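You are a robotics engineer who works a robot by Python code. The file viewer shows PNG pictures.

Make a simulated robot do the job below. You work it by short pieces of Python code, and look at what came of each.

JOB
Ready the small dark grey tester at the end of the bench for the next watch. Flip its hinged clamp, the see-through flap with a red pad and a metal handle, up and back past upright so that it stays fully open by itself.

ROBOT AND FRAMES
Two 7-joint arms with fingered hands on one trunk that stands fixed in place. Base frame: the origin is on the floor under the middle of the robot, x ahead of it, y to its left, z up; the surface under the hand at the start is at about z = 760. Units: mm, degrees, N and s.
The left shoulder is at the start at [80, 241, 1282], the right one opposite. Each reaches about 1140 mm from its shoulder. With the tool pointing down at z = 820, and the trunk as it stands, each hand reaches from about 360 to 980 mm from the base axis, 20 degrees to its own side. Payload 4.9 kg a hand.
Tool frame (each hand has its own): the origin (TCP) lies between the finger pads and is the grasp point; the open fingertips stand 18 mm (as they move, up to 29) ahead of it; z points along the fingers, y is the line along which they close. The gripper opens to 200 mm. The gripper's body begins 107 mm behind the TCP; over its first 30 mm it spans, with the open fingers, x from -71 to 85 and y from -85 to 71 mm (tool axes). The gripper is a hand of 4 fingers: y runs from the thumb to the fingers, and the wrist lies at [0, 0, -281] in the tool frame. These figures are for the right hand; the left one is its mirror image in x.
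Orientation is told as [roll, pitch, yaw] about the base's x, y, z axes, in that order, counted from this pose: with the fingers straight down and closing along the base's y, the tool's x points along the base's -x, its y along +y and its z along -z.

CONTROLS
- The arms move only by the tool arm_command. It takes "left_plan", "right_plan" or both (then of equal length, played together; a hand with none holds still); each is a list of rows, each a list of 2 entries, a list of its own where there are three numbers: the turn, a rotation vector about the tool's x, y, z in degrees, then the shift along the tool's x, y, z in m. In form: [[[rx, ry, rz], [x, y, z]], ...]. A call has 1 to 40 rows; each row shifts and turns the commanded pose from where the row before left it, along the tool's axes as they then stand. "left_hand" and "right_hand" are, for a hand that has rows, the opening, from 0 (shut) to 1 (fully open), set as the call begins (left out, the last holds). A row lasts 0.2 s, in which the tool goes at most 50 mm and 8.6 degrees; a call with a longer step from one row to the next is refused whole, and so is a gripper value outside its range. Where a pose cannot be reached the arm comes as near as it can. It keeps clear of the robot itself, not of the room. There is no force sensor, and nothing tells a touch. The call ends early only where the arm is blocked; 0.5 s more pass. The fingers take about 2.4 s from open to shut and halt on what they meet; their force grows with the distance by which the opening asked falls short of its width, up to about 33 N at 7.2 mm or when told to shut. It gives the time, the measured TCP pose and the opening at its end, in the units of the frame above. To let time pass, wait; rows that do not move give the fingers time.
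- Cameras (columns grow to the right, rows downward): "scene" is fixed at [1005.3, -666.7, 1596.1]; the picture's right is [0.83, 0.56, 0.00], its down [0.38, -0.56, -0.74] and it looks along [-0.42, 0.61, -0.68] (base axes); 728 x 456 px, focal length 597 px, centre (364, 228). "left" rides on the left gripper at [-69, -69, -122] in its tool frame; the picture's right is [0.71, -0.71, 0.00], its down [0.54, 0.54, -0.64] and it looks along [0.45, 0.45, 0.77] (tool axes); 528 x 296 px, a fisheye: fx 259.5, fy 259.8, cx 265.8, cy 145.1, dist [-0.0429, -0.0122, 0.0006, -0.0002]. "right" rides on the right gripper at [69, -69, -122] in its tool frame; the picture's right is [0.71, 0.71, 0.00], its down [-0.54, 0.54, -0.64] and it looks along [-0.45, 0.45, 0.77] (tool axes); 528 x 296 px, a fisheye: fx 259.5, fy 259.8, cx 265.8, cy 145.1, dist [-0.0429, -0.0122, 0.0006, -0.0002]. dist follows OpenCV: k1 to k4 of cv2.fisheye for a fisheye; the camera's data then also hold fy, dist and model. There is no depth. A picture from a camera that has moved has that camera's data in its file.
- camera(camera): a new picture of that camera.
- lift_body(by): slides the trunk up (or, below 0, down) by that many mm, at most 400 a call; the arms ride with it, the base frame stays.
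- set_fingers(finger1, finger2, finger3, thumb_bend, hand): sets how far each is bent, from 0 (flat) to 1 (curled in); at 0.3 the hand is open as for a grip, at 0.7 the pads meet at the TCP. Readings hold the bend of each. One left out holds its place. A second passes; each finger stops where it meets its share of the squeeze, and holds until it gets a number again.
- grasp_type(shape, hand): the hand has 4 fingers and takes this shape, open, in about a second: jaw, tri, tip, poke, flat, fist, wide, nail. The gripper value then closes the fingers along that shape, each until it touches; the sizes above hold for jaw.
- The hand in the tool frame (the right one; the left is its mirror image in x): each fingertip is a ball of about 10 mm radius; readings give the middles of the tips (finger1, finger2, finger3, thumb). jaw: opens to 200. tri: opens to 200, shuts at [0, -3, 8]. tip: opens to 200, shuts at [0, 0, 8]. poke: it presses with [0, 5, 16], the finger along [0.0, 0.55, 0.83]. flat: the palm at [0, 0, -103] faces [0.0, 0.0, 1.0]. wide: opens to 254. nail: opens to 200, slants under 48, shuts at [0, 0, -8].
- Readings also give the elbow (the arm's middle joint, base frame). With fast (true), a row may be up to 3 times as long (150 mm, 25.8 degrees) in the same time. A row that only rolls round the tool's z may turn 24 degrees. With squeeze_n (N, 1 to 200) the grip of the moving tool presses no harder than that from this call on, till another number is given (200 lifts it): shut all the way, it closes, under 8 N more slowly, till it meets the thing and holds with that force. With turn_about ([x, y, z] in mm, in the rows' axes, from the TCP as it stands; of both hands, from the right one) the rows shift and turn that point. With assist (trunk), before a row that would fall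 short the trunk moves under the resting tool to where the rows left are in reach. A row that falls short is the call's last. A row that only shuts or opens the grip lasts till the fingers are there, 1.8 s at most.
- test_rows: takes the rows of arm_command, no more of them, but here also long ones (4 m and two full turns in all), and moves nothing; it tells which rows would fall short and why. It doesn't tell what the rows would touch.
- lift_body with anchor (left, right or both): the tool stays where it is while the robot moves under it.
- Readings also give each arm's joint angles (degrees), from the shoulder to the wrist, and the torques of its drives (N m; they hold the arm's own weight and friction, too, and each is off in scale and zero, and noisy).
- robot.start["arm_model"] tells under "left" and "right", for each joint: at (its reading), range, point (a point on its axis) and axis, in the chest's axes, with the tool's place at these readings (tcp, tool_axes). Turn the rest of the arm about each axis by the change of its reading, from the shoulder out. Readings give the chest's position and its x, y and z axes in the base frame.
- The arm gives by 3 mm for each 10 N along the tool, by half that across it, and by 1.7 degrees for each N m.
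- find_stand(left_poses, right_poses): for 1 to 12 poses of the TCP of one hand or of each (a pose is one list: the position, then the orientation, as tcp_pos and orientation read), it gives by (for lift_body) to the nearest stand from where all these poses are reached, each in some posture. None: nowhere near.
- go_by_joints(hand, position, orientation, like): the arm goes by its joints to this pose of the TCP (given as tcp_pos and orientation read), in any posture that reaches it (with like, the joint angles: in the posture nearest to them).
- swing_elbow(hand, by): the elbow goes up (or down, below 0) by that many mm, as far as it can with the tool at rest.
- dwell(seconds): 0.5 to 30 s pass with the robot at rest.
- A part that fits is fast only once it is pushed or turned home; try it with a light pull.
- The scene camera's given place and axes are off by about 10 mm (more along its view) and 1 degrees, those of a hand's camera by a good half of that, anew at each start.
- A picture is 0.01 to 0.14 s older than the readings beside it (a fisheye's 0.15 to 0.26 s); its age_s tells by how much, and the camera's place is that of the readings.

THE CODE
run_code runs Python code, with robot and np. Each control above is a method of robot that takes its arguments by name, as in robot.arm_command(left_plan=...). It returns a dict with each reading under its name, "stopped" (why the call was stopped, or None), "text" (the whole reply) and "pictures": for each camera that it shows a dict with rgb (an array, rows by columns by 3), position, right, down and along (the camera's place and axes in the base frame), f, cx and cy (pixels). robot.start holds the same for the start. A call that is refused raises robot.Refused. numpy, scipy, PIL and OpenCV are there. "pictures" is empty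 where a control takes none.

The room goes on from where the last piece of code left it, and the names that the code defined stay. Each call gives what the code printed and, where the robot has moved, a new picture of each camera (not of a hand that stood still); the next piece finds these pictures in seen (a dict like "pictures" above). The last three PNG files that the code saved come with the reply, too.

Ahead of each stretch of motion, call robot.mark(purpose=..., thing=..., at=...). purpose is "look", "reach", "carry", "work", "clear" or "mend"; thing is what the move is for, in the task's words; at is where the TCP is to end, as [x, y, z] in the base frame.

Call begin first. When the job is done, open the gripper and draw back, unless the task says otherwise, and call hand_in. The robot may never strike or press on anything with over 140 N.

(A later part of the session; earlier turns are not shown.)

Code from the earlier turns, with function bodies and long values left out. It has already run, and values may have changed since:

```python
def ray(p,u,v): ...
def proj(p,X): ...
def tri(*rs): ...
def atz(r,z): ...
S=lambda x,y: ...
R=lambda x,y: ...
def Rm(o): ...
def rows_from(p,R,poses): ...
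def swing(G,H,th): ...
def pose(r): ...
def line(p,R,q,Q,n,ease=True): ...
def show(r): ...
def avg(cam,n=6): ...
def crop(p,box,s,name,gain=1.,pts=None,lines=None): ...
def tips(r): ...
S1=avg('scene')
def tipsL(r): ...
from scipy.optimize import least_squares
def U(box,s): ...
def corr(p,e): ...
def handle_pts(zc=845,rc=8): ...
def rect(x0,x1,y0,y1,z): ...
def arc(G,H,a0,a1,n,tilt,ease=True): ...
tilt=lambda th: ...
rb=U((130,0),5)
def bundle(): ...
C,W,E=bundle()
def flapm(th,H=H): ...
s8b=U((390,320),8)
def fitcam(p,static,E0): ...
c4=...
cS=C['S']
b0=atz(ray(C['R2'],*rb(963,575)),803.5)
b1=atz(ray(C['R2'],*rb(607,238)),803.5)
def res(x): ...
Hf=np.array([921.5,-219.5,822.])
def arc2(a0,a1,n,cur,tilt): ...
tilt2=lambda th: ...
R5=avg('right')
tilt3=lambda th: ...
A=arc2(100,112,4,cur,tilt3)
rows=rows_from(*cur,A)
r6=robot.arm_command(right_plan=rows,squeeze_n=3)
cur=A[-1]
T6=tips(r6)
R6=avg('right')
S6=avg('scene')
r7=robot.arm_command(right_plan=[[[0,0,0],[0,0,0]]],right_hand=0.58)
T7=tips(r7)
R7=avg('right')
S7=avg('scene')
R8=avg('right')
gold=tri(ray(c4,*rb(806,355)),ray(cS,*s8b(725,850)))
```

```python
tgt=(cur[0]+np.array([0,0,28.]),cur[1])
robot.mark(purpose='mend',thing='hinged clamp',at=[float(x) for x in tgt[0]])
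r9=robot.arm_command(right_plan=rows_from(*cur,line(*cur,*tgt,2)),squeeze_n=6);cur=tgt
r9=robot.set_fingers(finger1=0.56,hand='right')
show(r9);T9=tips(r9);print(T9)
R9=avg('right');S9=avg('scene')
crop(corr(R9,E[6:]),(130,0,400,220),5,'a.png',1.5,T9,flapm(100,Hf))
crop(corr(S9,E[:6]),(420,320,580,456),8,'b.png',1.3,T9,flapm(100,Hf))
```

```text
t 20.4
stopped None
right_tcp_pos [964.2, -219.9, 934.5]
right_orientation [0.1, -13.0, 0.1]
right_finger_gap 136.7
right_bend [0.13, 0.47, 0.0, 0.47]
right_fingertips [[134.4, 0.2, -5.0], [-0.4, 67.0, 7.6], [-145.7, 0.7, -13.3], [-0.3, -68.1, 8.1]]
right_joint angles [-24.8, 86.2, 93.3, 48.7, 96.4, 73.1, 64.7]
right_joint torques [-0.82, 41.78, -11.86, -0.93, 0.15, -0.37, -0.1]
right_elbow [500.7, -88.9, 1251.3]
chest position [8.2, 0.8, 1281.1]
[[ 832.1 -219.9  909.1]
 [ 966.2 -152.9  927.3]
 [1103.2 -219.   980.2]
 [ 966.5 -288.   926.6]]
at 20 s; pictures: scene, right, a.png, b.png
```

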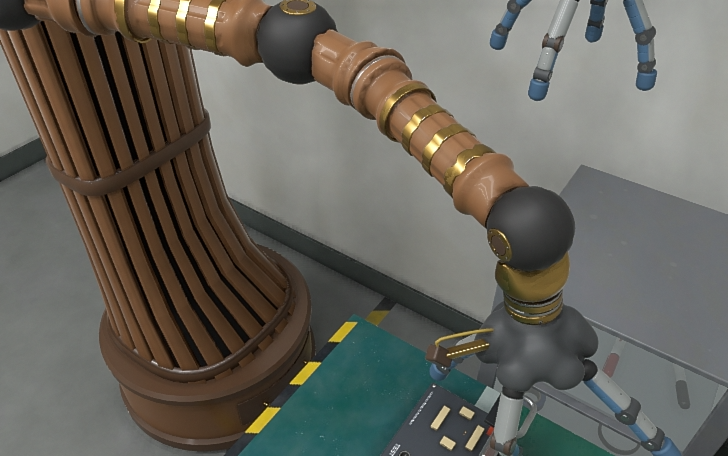

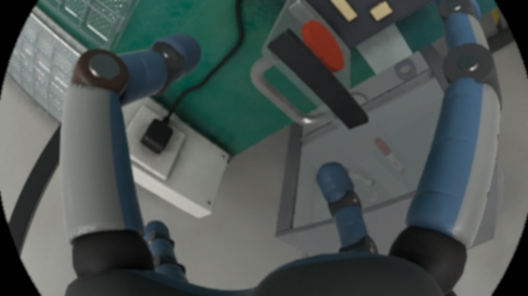

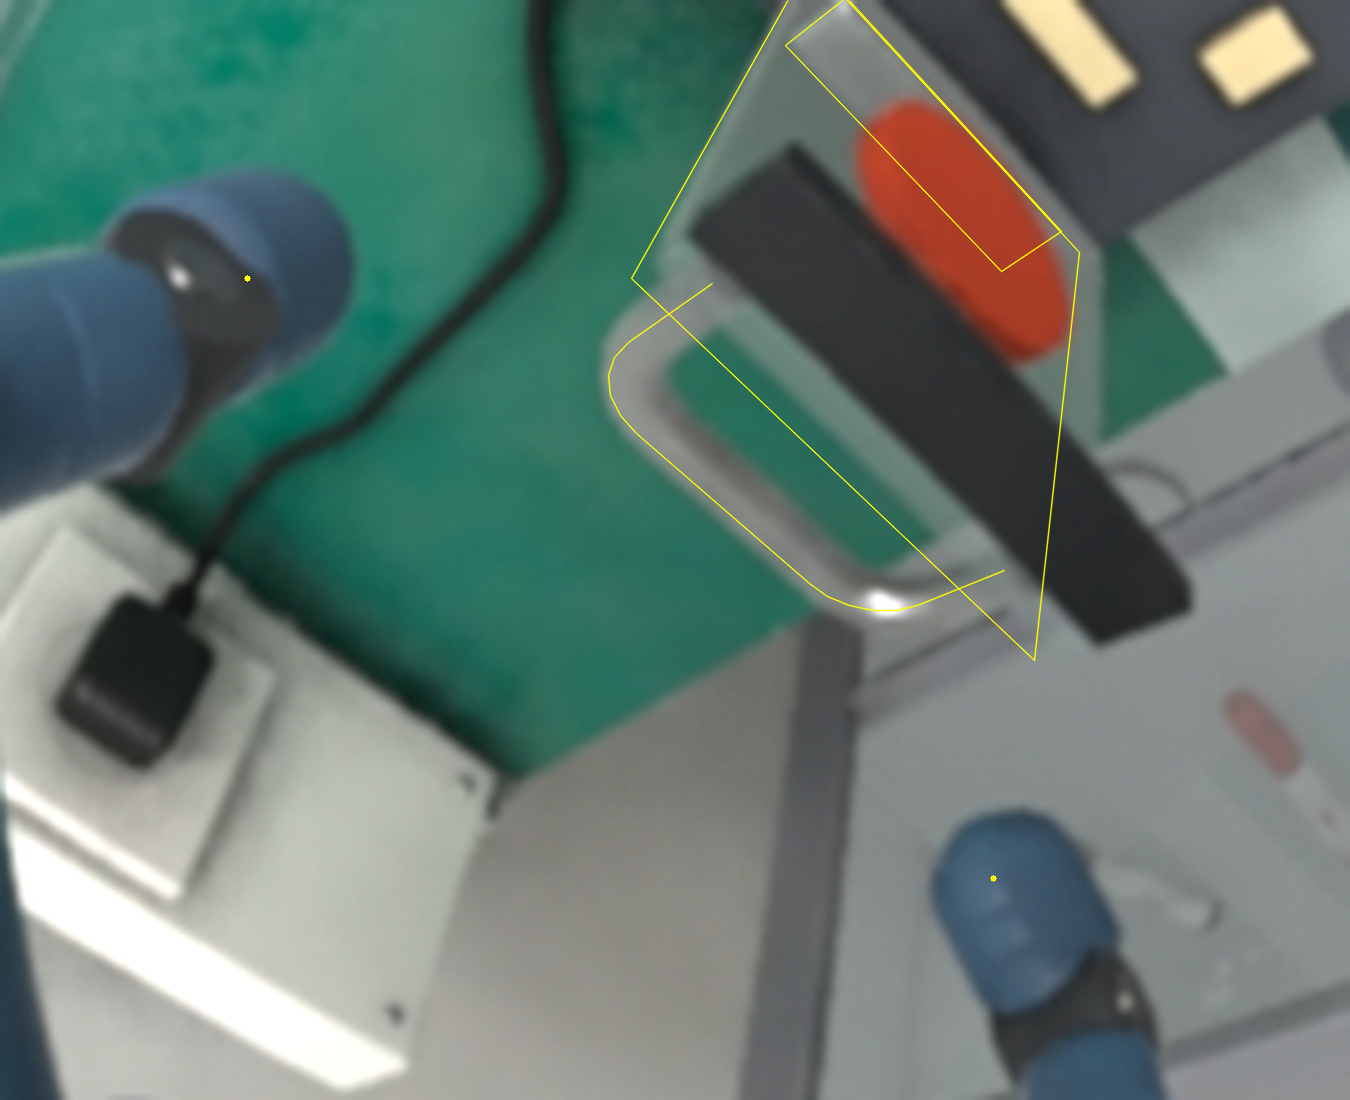

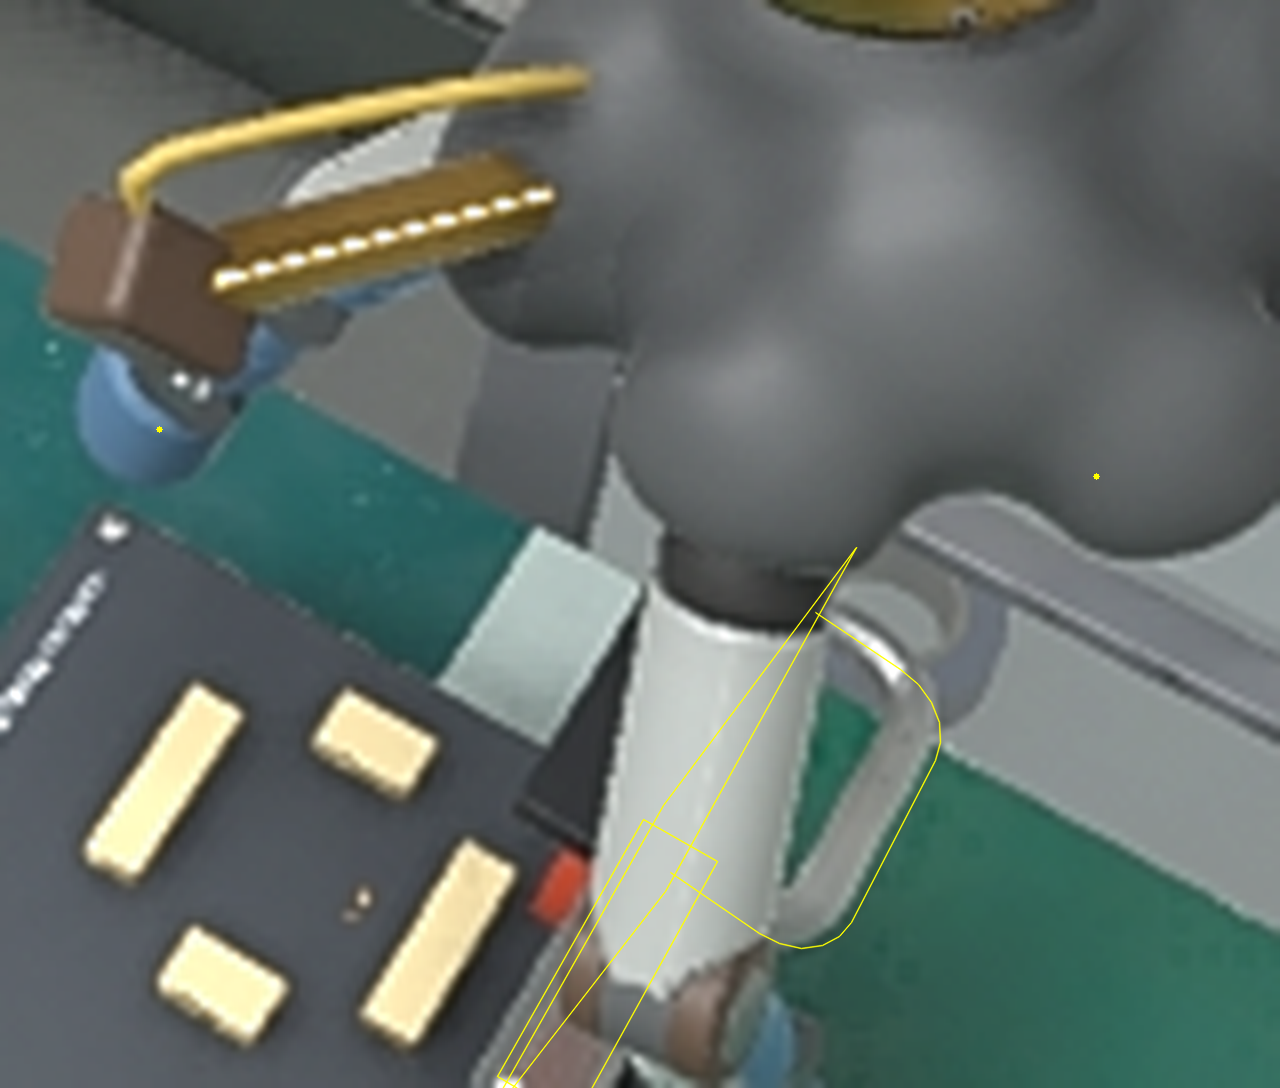

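```python
r10=robot.dwell(seconds=3)
show(r10);T10=tips(r10);print(T10)
R10=avg('right');S10=avg('scene')
crop(corr(R10,E[6:]),(130,0,400,220),5,'a.png',1.5,T10,flapm(100,Hf))
crop(corr(S10,E[:6]),(420,320,580,456),8,'b.png',1.3,T10,flapm(100,Hf))
```

```text
t 23.4
stopped None
right_tcp_pos [964.3, -219.9, 934.6]
right_orientation [0.1, -13.0, 0.1]
right_finger_gap 99.7
right_bend [0.36, 0.47, 0.0, 0.47]
right_fingertips [[93.5, -0.3, 12.9], [-0.4, 67.0, 7.6], [-145.7, 0.7, -13.3], [-0.3, -68.1, 8.1]]
right_joint angles [-24.8, 86.2, 93.3, 48.7, 96.4, 73.1, 64.7]
right_joint torques [-0.92, 42.02, -12.3, -0.99, 0.24, -0.43, -0.09]
right_elbow [500.7, -88.9, 1251.3]
chest position [8.2, 0.8, 1281.1]
[[ 876.1 -220.3  901. ]
 [ 966.3 -152.9  927.4]
 [1103.3 -219.   980.3]
 [ 966.6 -288.   926.7]]
at 23 s; pictures: scene, right, a.png, b.png
```

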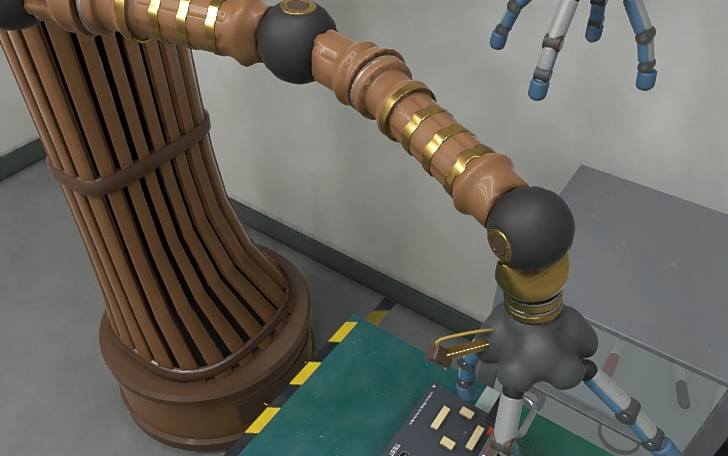

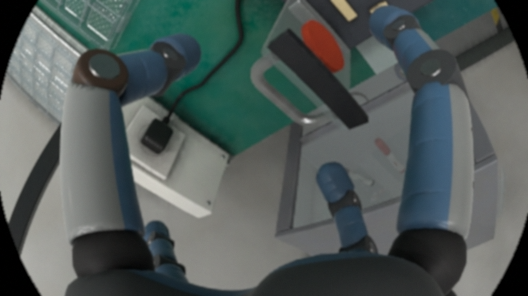

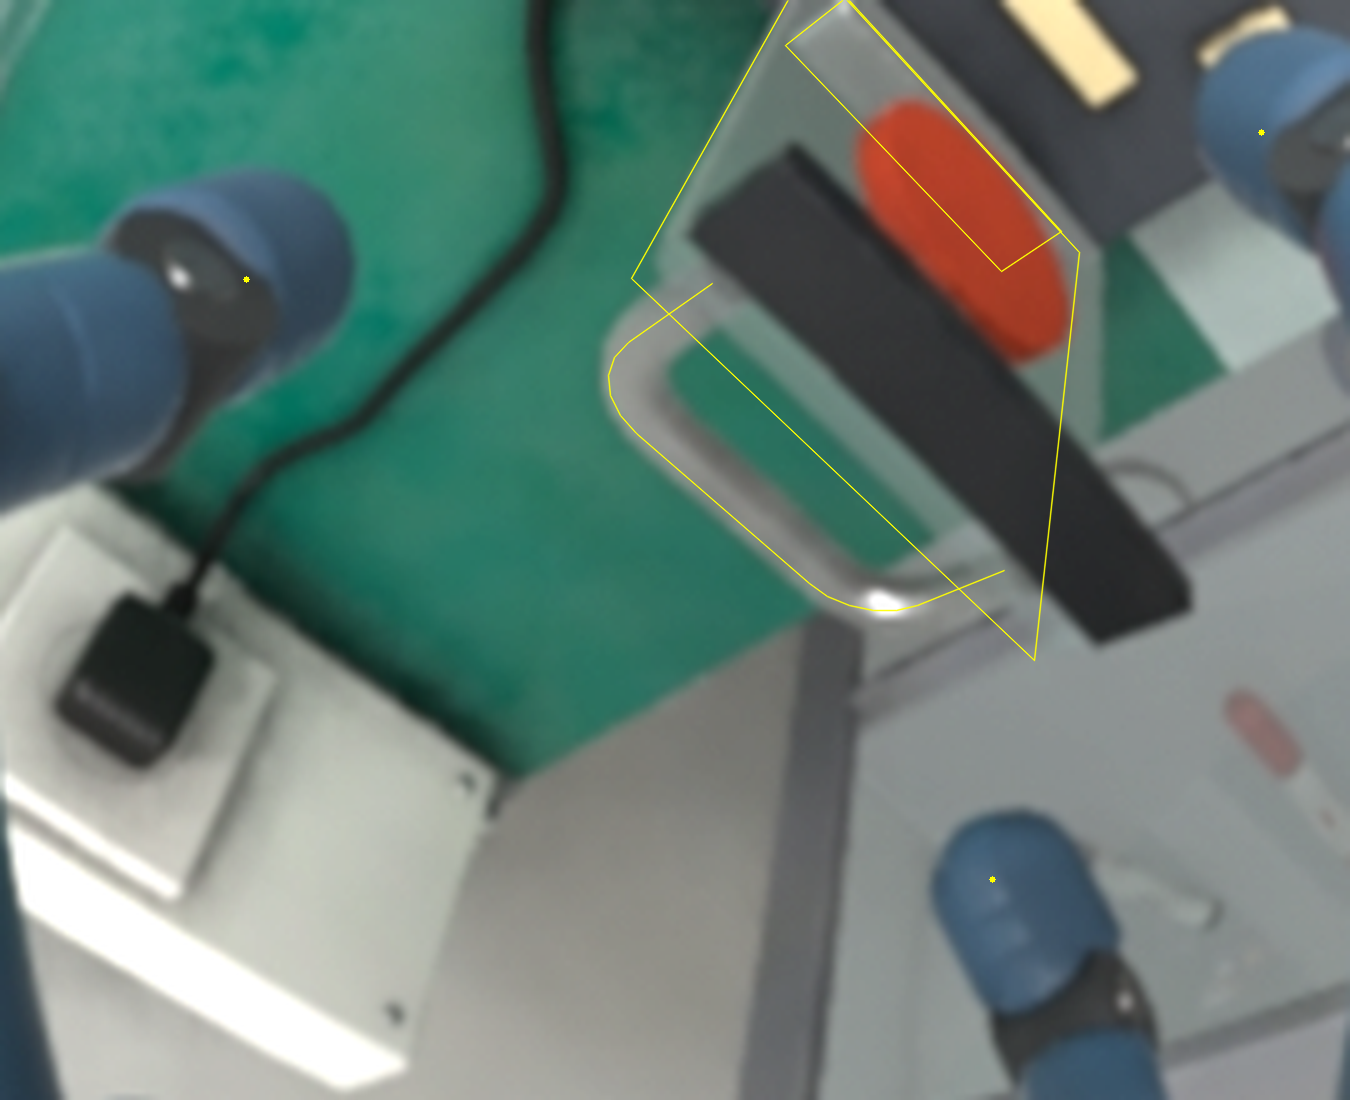

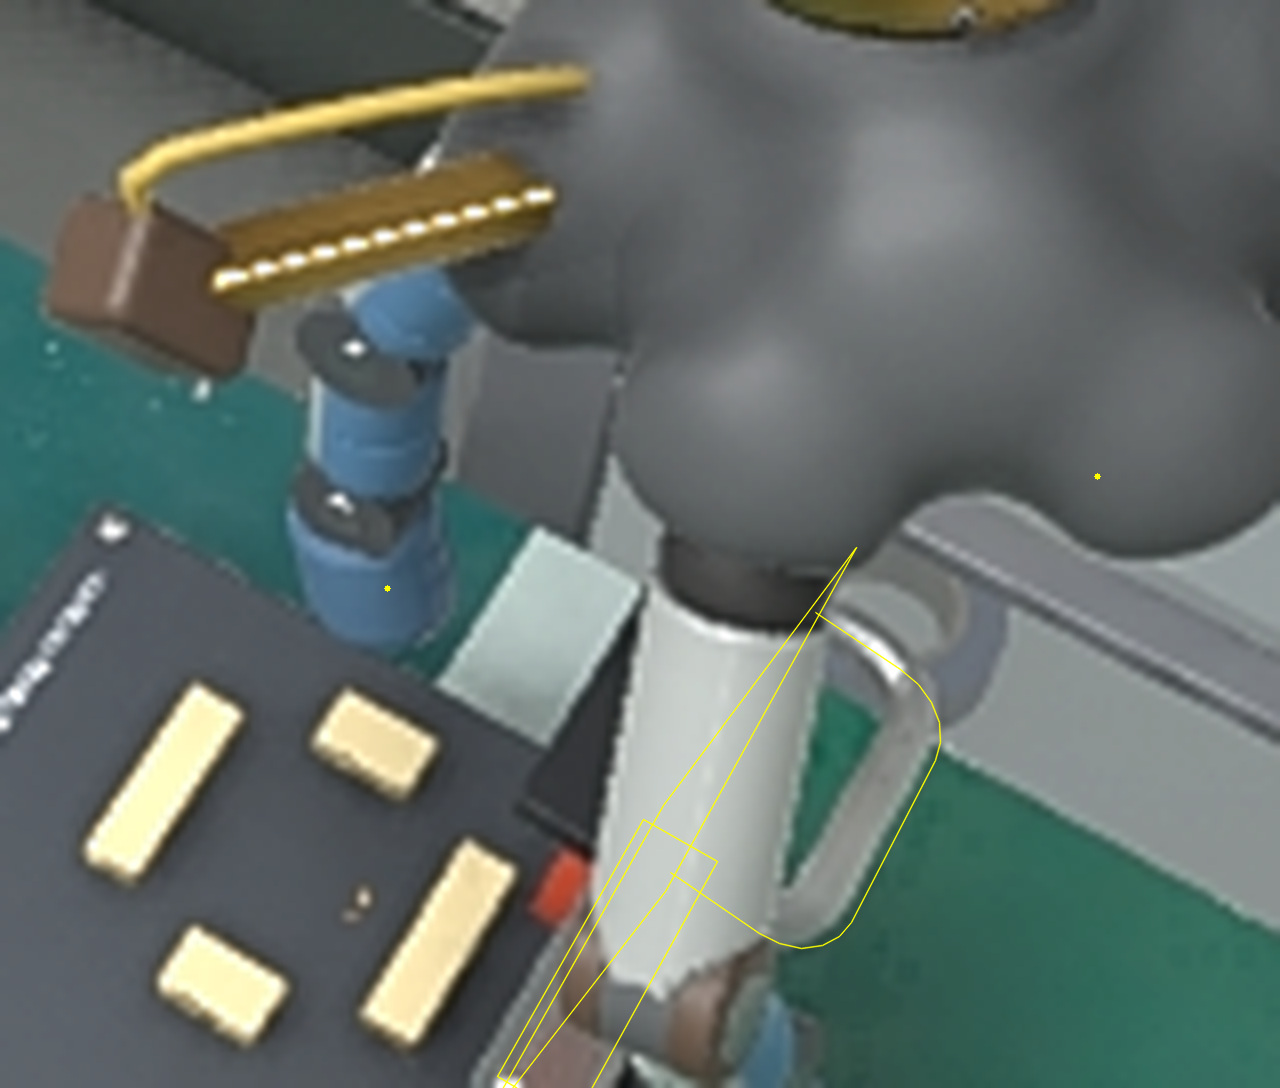

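```python
for i in range(5):
    r11=robot.dwell(seconds=0.8)
    print(r11['t'],r11['right_bend'],r11['right_fingertips'][0],r11['right_joint torques'][5],r11['right_tcp_pos'])
    if i and abs(r11['right_fingertips'][0][0]-last)<1: break
    last=r11['right_fingertips'][0][0]
T11=tips(r11);print(T11)
R11=avg('right');S11=avg('scene')
crop(corr(R11,E[6:]),(130,0,400,220),5,'a.png',1.5,T11,flapm(100,Hf))
crop(corr(S11,E[:6]),(420,320,580,456),8,'b.png',1.3,T11,flapm(100,Hf))
```

```text
24.2 [0.4, 0.47, 0.0, 0.47] [82.3, 0.4, 14.1] -0.52 [964.3, -219.9, 934.5]
25.0 [0.45, 0.47, 0.0, 0.41] [70.3, -0.2, 15.2] -0.48 [964.3, -219.9, 934.5]
25.8 [0.49, 0.47, 0.0, 0.42] [58.7, 0.2, 14.5] -0.51 [964.3, -219.9, 934.5]
26.6 [0.49, 0.47, 0.0, 0.47] [57.3, 0.1, 14.8] -0.53 [964.3, -219.9, 934.5]
27.4 [0.49, 0.47, 0.0, 0.47] [57.3, 0.1, 14.8] -0.49 [964.3, -219.9, 934.5]
[[ 911.8 -219.9  907.2]
 [ 966.3 -152.9  927.3]
 [1103.3 -219.   980.2]
 [ 966.5 -287.2  926.5]]
at 27 s; pictures: scene, right, a.png, b.png
```

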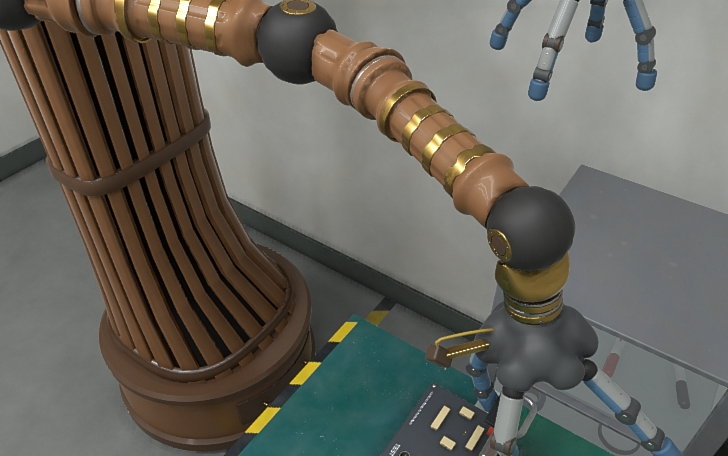

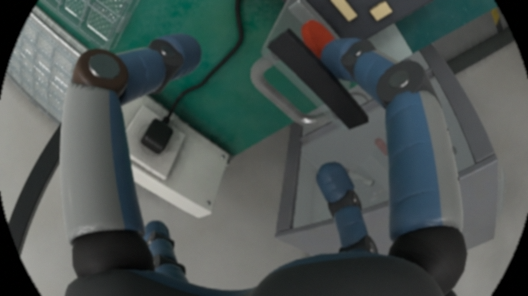

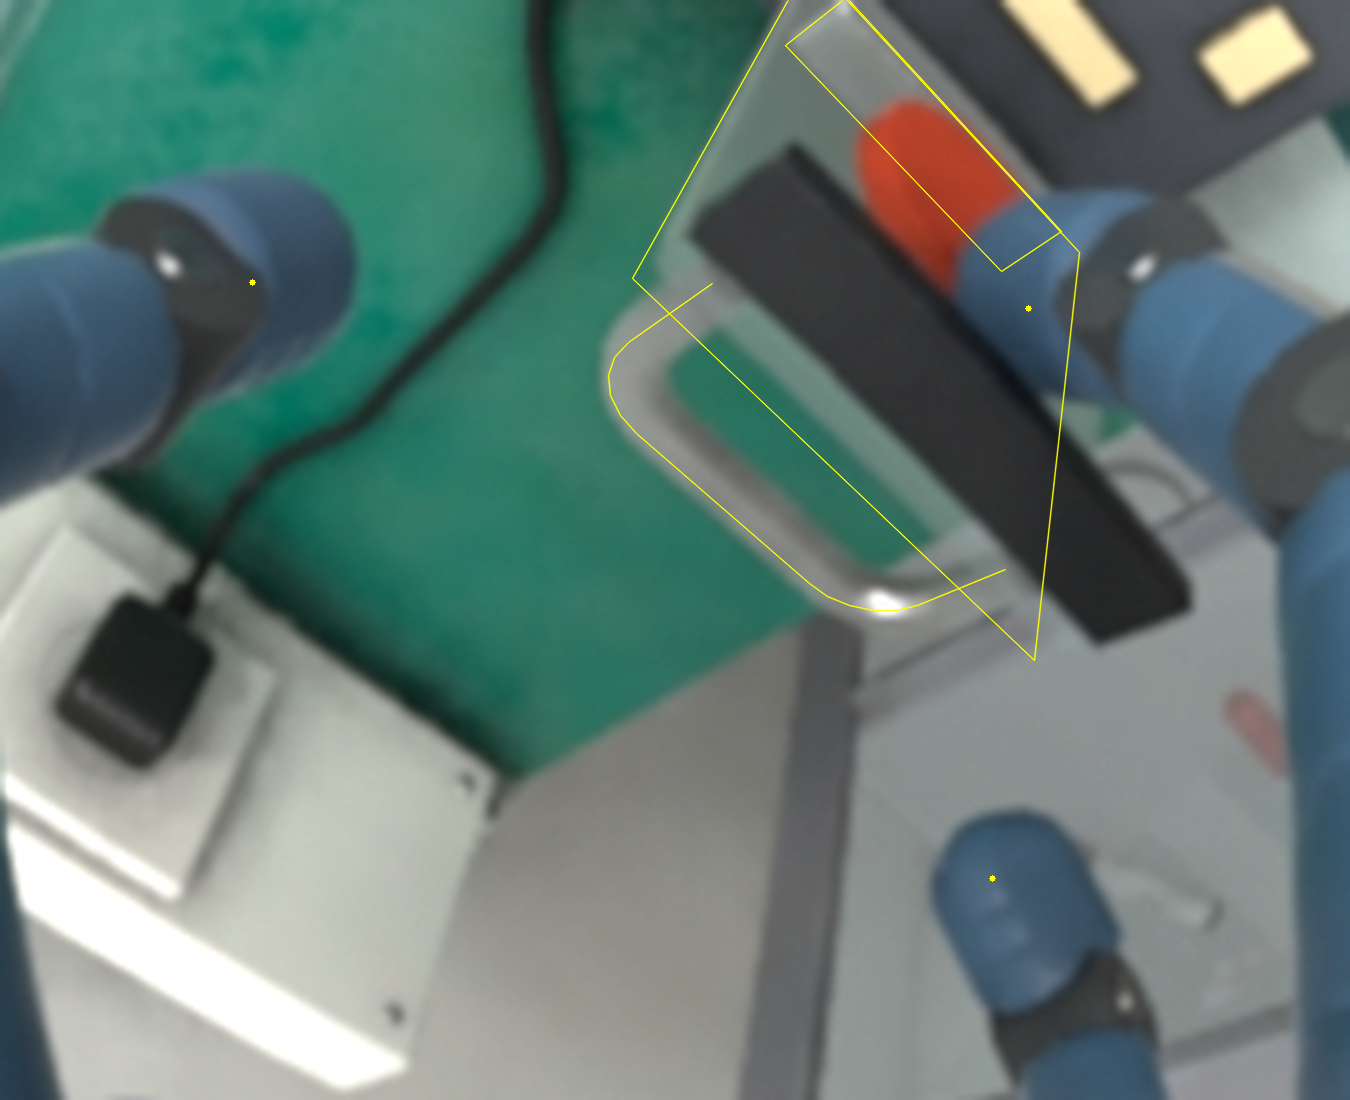

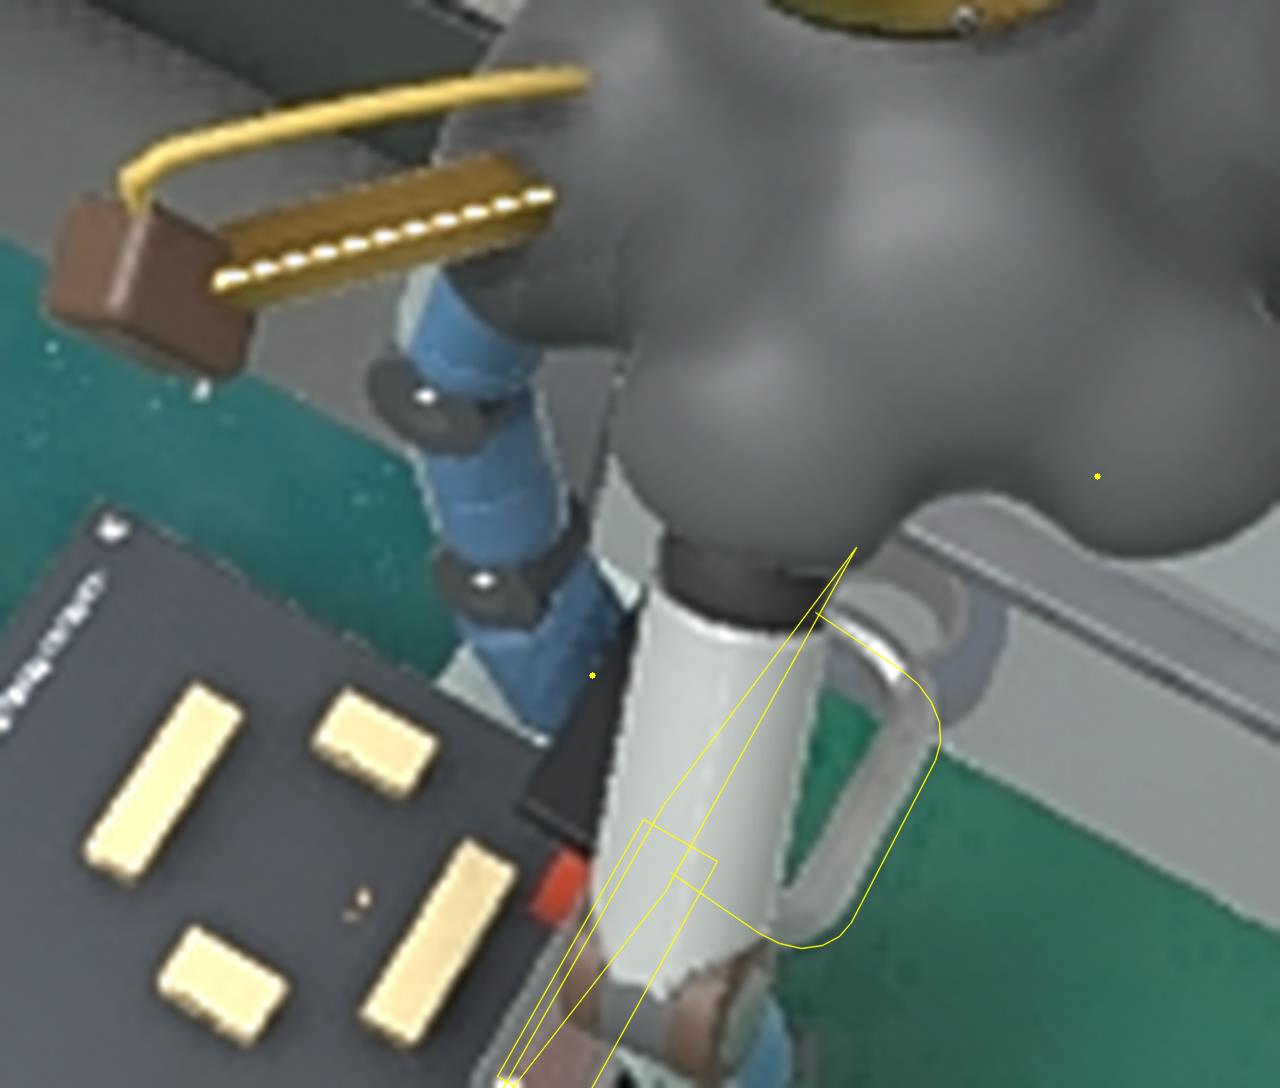

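```python
tgt=(cur[0]+np.array([9,0,-1.]),cur[1])
robot.mark(purpose='mend',thing='hinged clamp',at=[float(x) for x in tgt[0]])
r12=robot.arm_command(right_plan=rows_from(*cur,line(*cur,*tgt,3)));cur=tgt
show(r12);T12=tips(r12);print(T12)
R12=avg('right');S12=avg('scene')
crop(corr(R12,E[6:]),(130,0,400,220),5,'a.png',1.5,T12,flapm(100,Hf))
crop(corr(S12,E[:6]),(420,320,580,456),8,'b.png',1.3,T12,flapm(100,Hf))
```

```text
t 28.2
stopped None
right_tcp_pos [972.7, -219.6, 933.6]
right_orientation [0.0, -12.9, 0.1]
right_finger_gap 75.6
right_bend [0.49, 0.47, 0.0, 0.47]
right_fingertips [[59.9, -0.4, 13.2], [-0.4, 67.0, 7.6], [-145.7, 0.7, -13.3], [-0.2, -67.3, 8.1]]
right_joint angles [-22.9, 86.0, 93.0, 44.8, 95.9, 73.0, 66.8]
right_joint torques [-1.74, 43.82, -12.08, -0.69, 0.31, -0.77, -0.11]
right_elbow [506.1, -106.9, 1245.1]
chest position [8.3, 1.0, 1282.1]
[[ 917.3 -220.1  907.4]
 [ 974.7 -152.6  926.3]
 [1111.8 -218.7  979.1]
 [ 974.8 -286.9  925.7]]
at 28 s; pictures: scene, right, a.png, b.png
```

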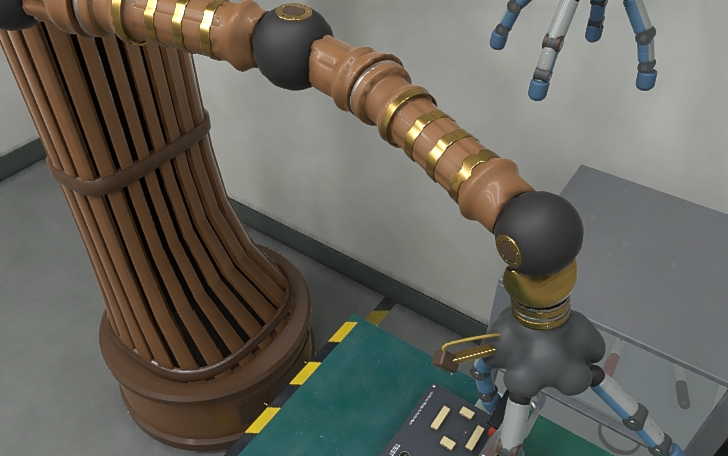

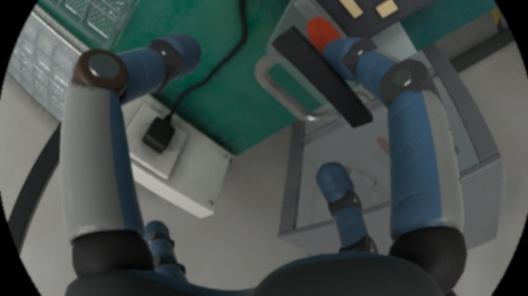

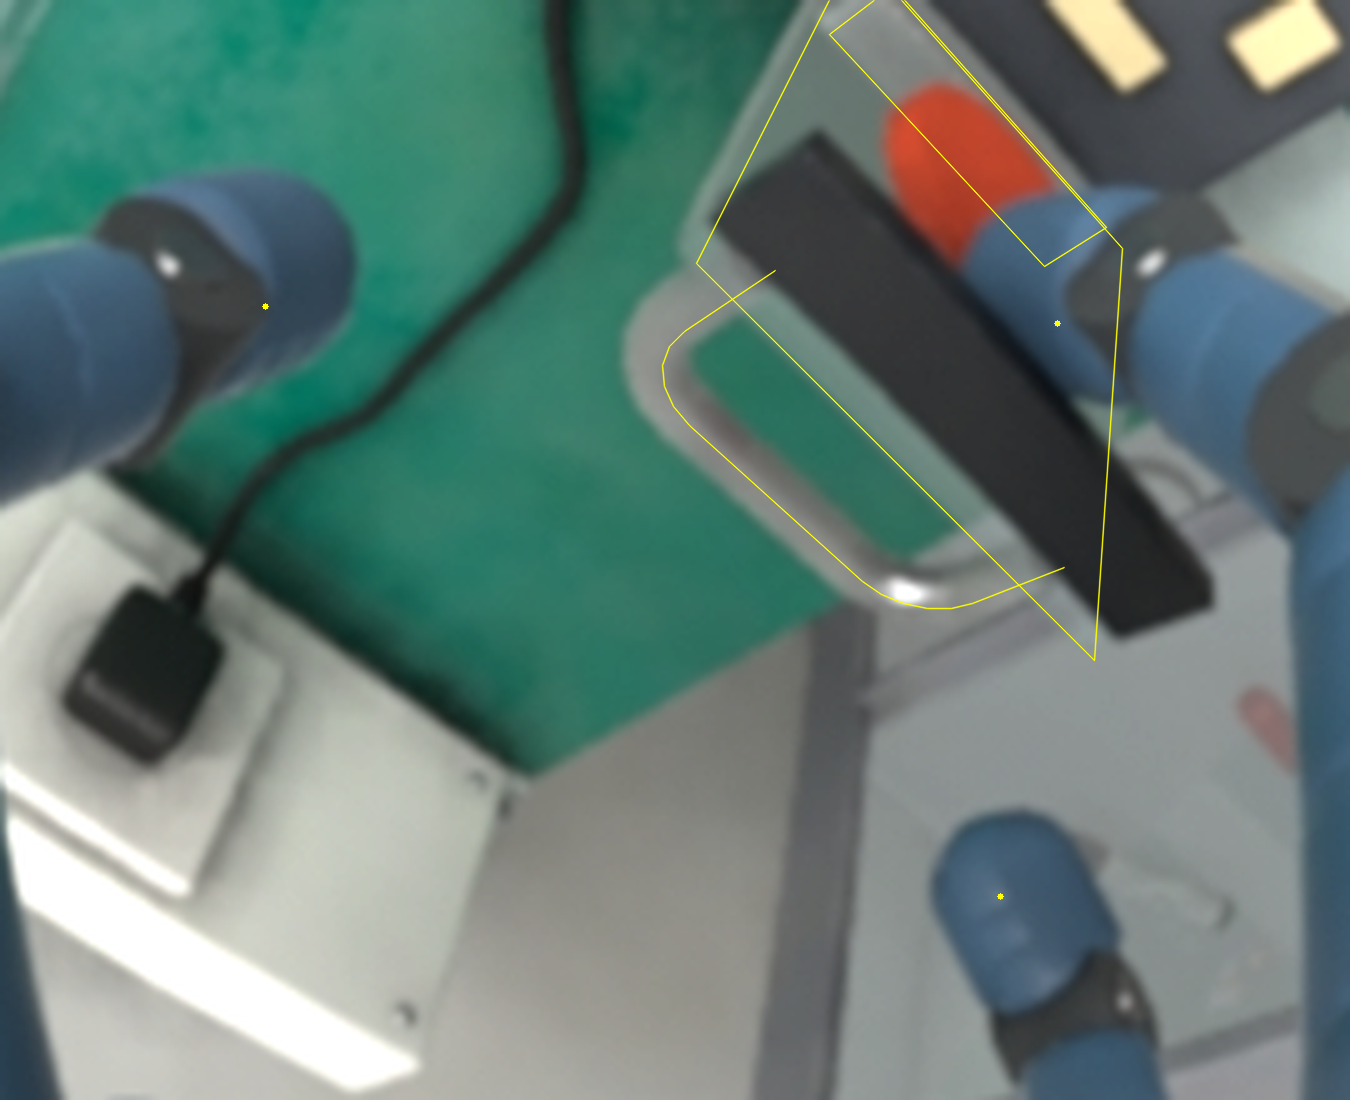

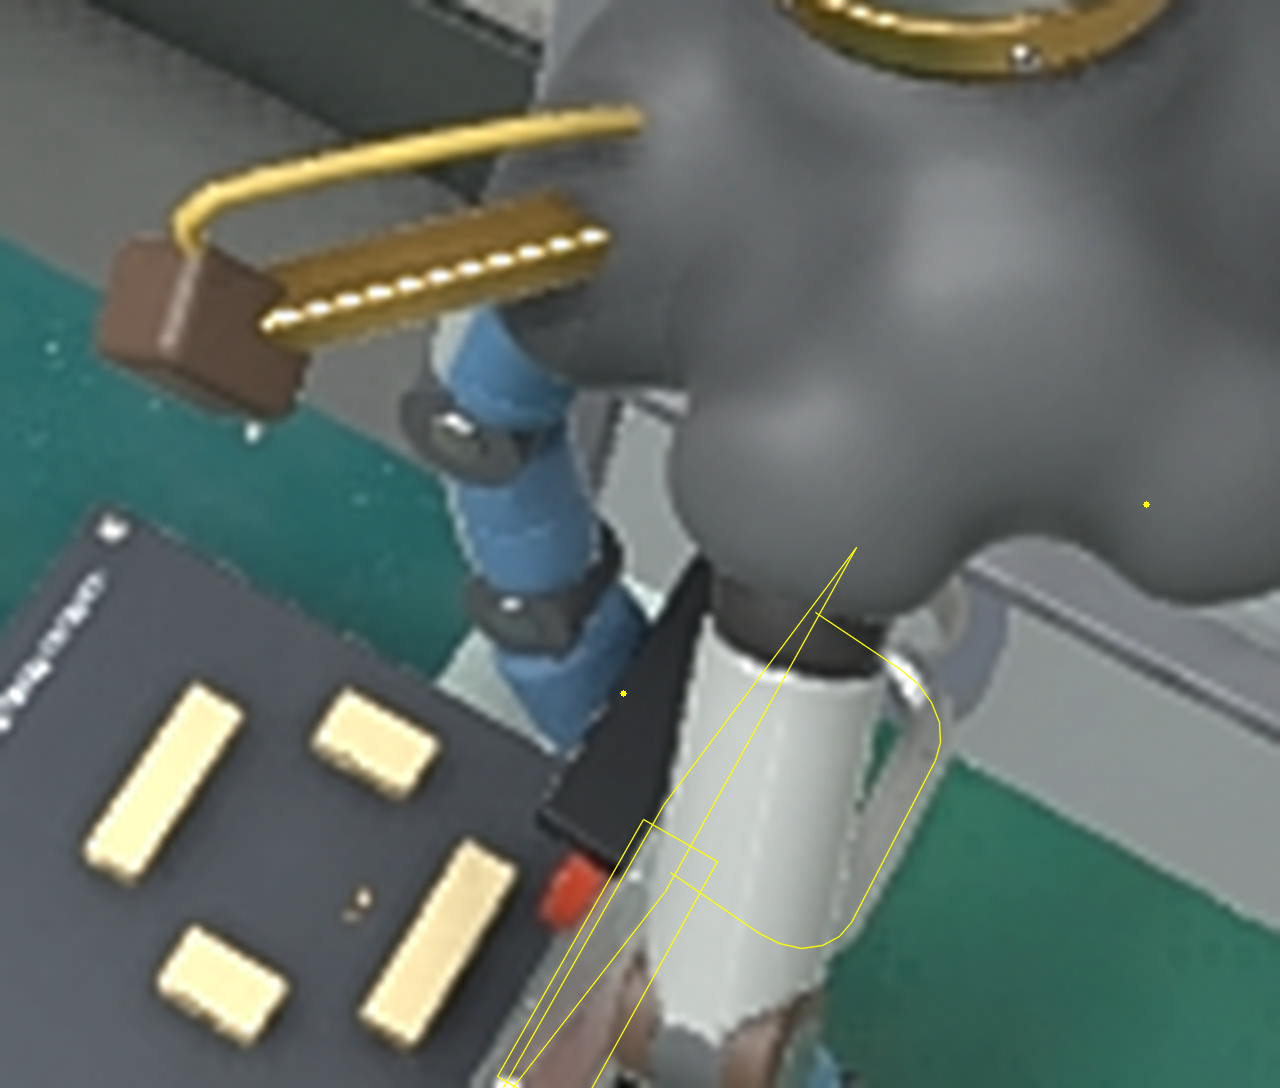

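```python
tgt=(cur[0]+np.array([7,0,-0.5]),cur[1])
robot.mark(purpose='mend',thing='hinged clamp',at=[float(x) for x in tgt[0]])
r13=robot.arm_command(right_plan=rows_from(*cur,line(*cur,*tgt,3)));cur=tgt
show(r13);T13=tips(r13);print(T13)
R13=avg('right');S13=avg('scene')
crop(corr(R13,E[6:]),(130,0,400,220),5,'a.png',1.5,T13,flapm(100,Hf))
crop(corr(S13,E[:6]),(420,320,580,456),8,'b.png',1.3,T13,flapm(100,Hf))
```

```text
t 29.1
stopped None
right_tcp_pos [978.6, -220.6, 933.3]
right_orientation [0.0, -12.7, 0.2]
right_finger_gap 78.4
right_bend [0.47, 0.47, 0.0, 0.47]
right_fingertips [[65.5, 0.2, 13.8], [-0.4, 67.0, 7.6], [-145.7, 0.7, -13.3], [-0.2, -67.3, 8.1]]
right_joint angles [-21.3, 85.9, 92.7, 41.4, 95.5, 72.9, 68.7]
right_joint torques [-1.46, 44.59, -12.84, -1.9, 0.58, -1.58, -0.12]
right_elbow [510.0, -119.7, 1249.8]
chest position [7.8, 1.2, 1282.2]
[[ 917.7 -220.6  905.4]
 [ 980.4 -153.6  926. ]
 [1117.8 -219.4  978.3]
 [ 980.8 -287.9  925.4]]
at 29 s; pictures: scene, right, a.png, b.png
```

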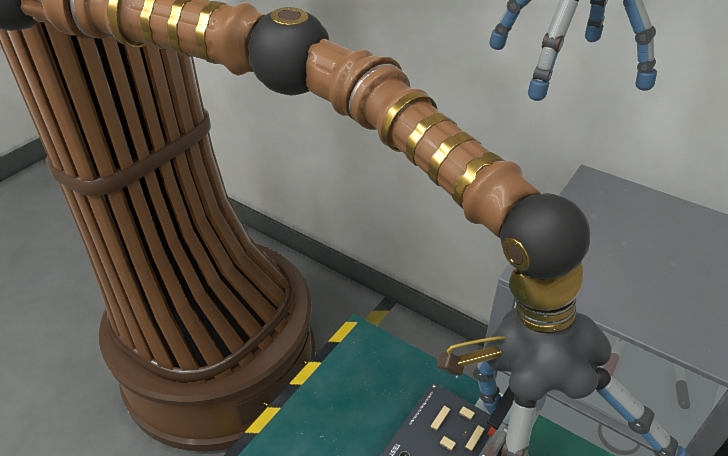

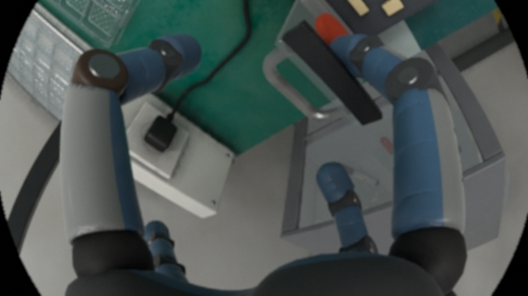

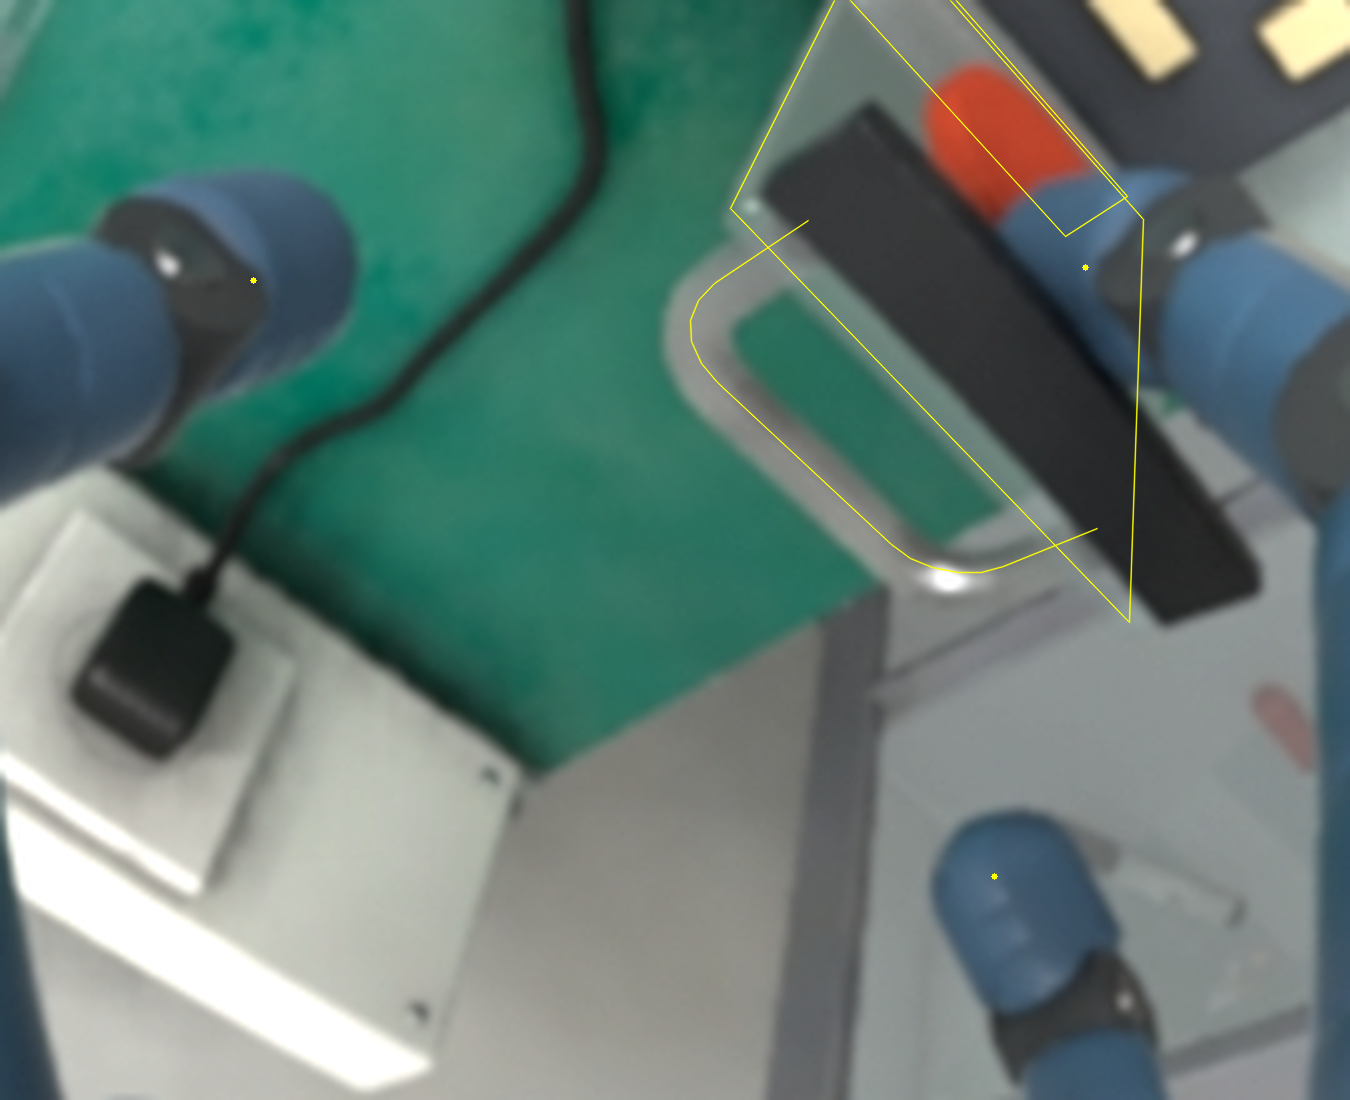

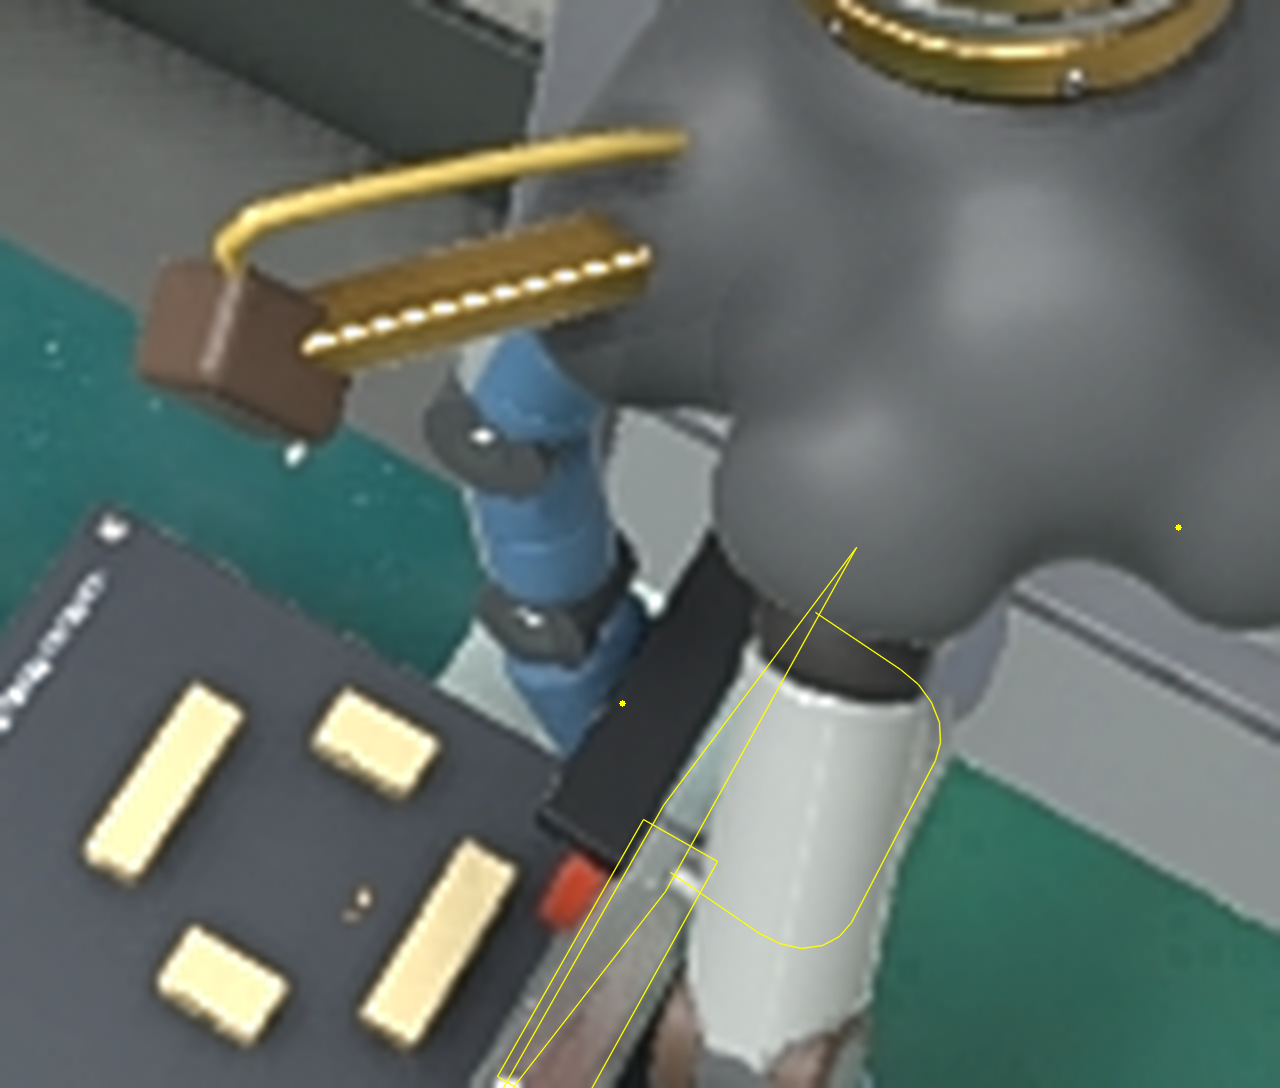

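```python
B=np.array([cur[0],cur[0]+[-70,0,-3],[860,-230,990],[800,-260,1070]],float)
n=9;A=[]
for i in range(1,n+1):
    s=i/n;s=0.4*s+0.6*(3*s*s-2*s**3)
    A.append(((1-s)**3*B[0]+3*(1-s)**2*s*B[1]+3*(1-s)*s*s*B[2]+s**3*B[3],Rm([0,-(tilt2(100)+7*s),0])))
rows=rows_from(*cur,A);print(np.array([a[0] for a in A]),robot.test_rows(right_plan=rows)['text'])
robot.mark(purpose='clear',thing='hinged clamp',at=[float(x) for x in A[-1][0]])
r14=robot.arm_command(right_plan=rows,right_hand=1.0);cur=A[-1]
show(r14)
r14=robot.dwell(seconds=2)
R14=avg('right');S14=avg('scene')
crop(corr(R14,E[6:]),(150,40,350,200),6,'a.png',1.5,None,flapm(100,Hf))
crop(corr(S14,E[:6]),(420,320,580,456),8,'b.png',1.3,None,flapm(100,Hf))
print('screw shift',np.abs(S14['rgb'][378:392,428:440].astype(float)-S1['rgb'][378:392,428:440]).mean())
```

```text
[[ 968.5 -219.6  934.8]
 [ 948.7 -220.4  937.9]
 [ 925.1 -222.3  946.4]
 [ 899.9 -226.   961.4]
 [ 874.6 -231.5  982.3]
 [ 850.6 -238.7 1007. ]
 [ 829.1 -246.7 1032.4]
 [ 811.6 -254.4 1054.7]
 [ 800.  -260.  1070. ]] every row is in reach
right fingertips at the last pose, as now bent (base frame): [[743.0, -260.0, 1034.0], [802.0, -193.0, 1061.0], [931.0, -260.0, 1131.0], [802.0, -327.0, 1062.0]]
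t 31.3
stopped None
right_tcp_pos [798.1, -259.3, 1069.8]
right_orientation [-0.2, -20.0, 0.2]
right_finger_gap 199.8
right_bend [0.0, 0.3, 0.0, 0.3]
right_fingertips [[145.5, 0.1, -12.9], [1.1, 110.1, 8.1], [-145.7, 0.7, -13.3], [0.3, -109.8, 7.4]]
right_joint angles [-45.7, 95.5, 88.6, 99.7, 101.0, 78.8, 34.2]
right_joint torques [-0.96, 31.9, -18.08, -3.36, 0.67, -0.38, -0.07]
right_elbow [418.2, 47.9, 1328.0]
chest position [7.4, 1.4, 1285.7]
screw shift 6.305555555555555
at 33 s; pictures: scene, right, a.png, b.png
```

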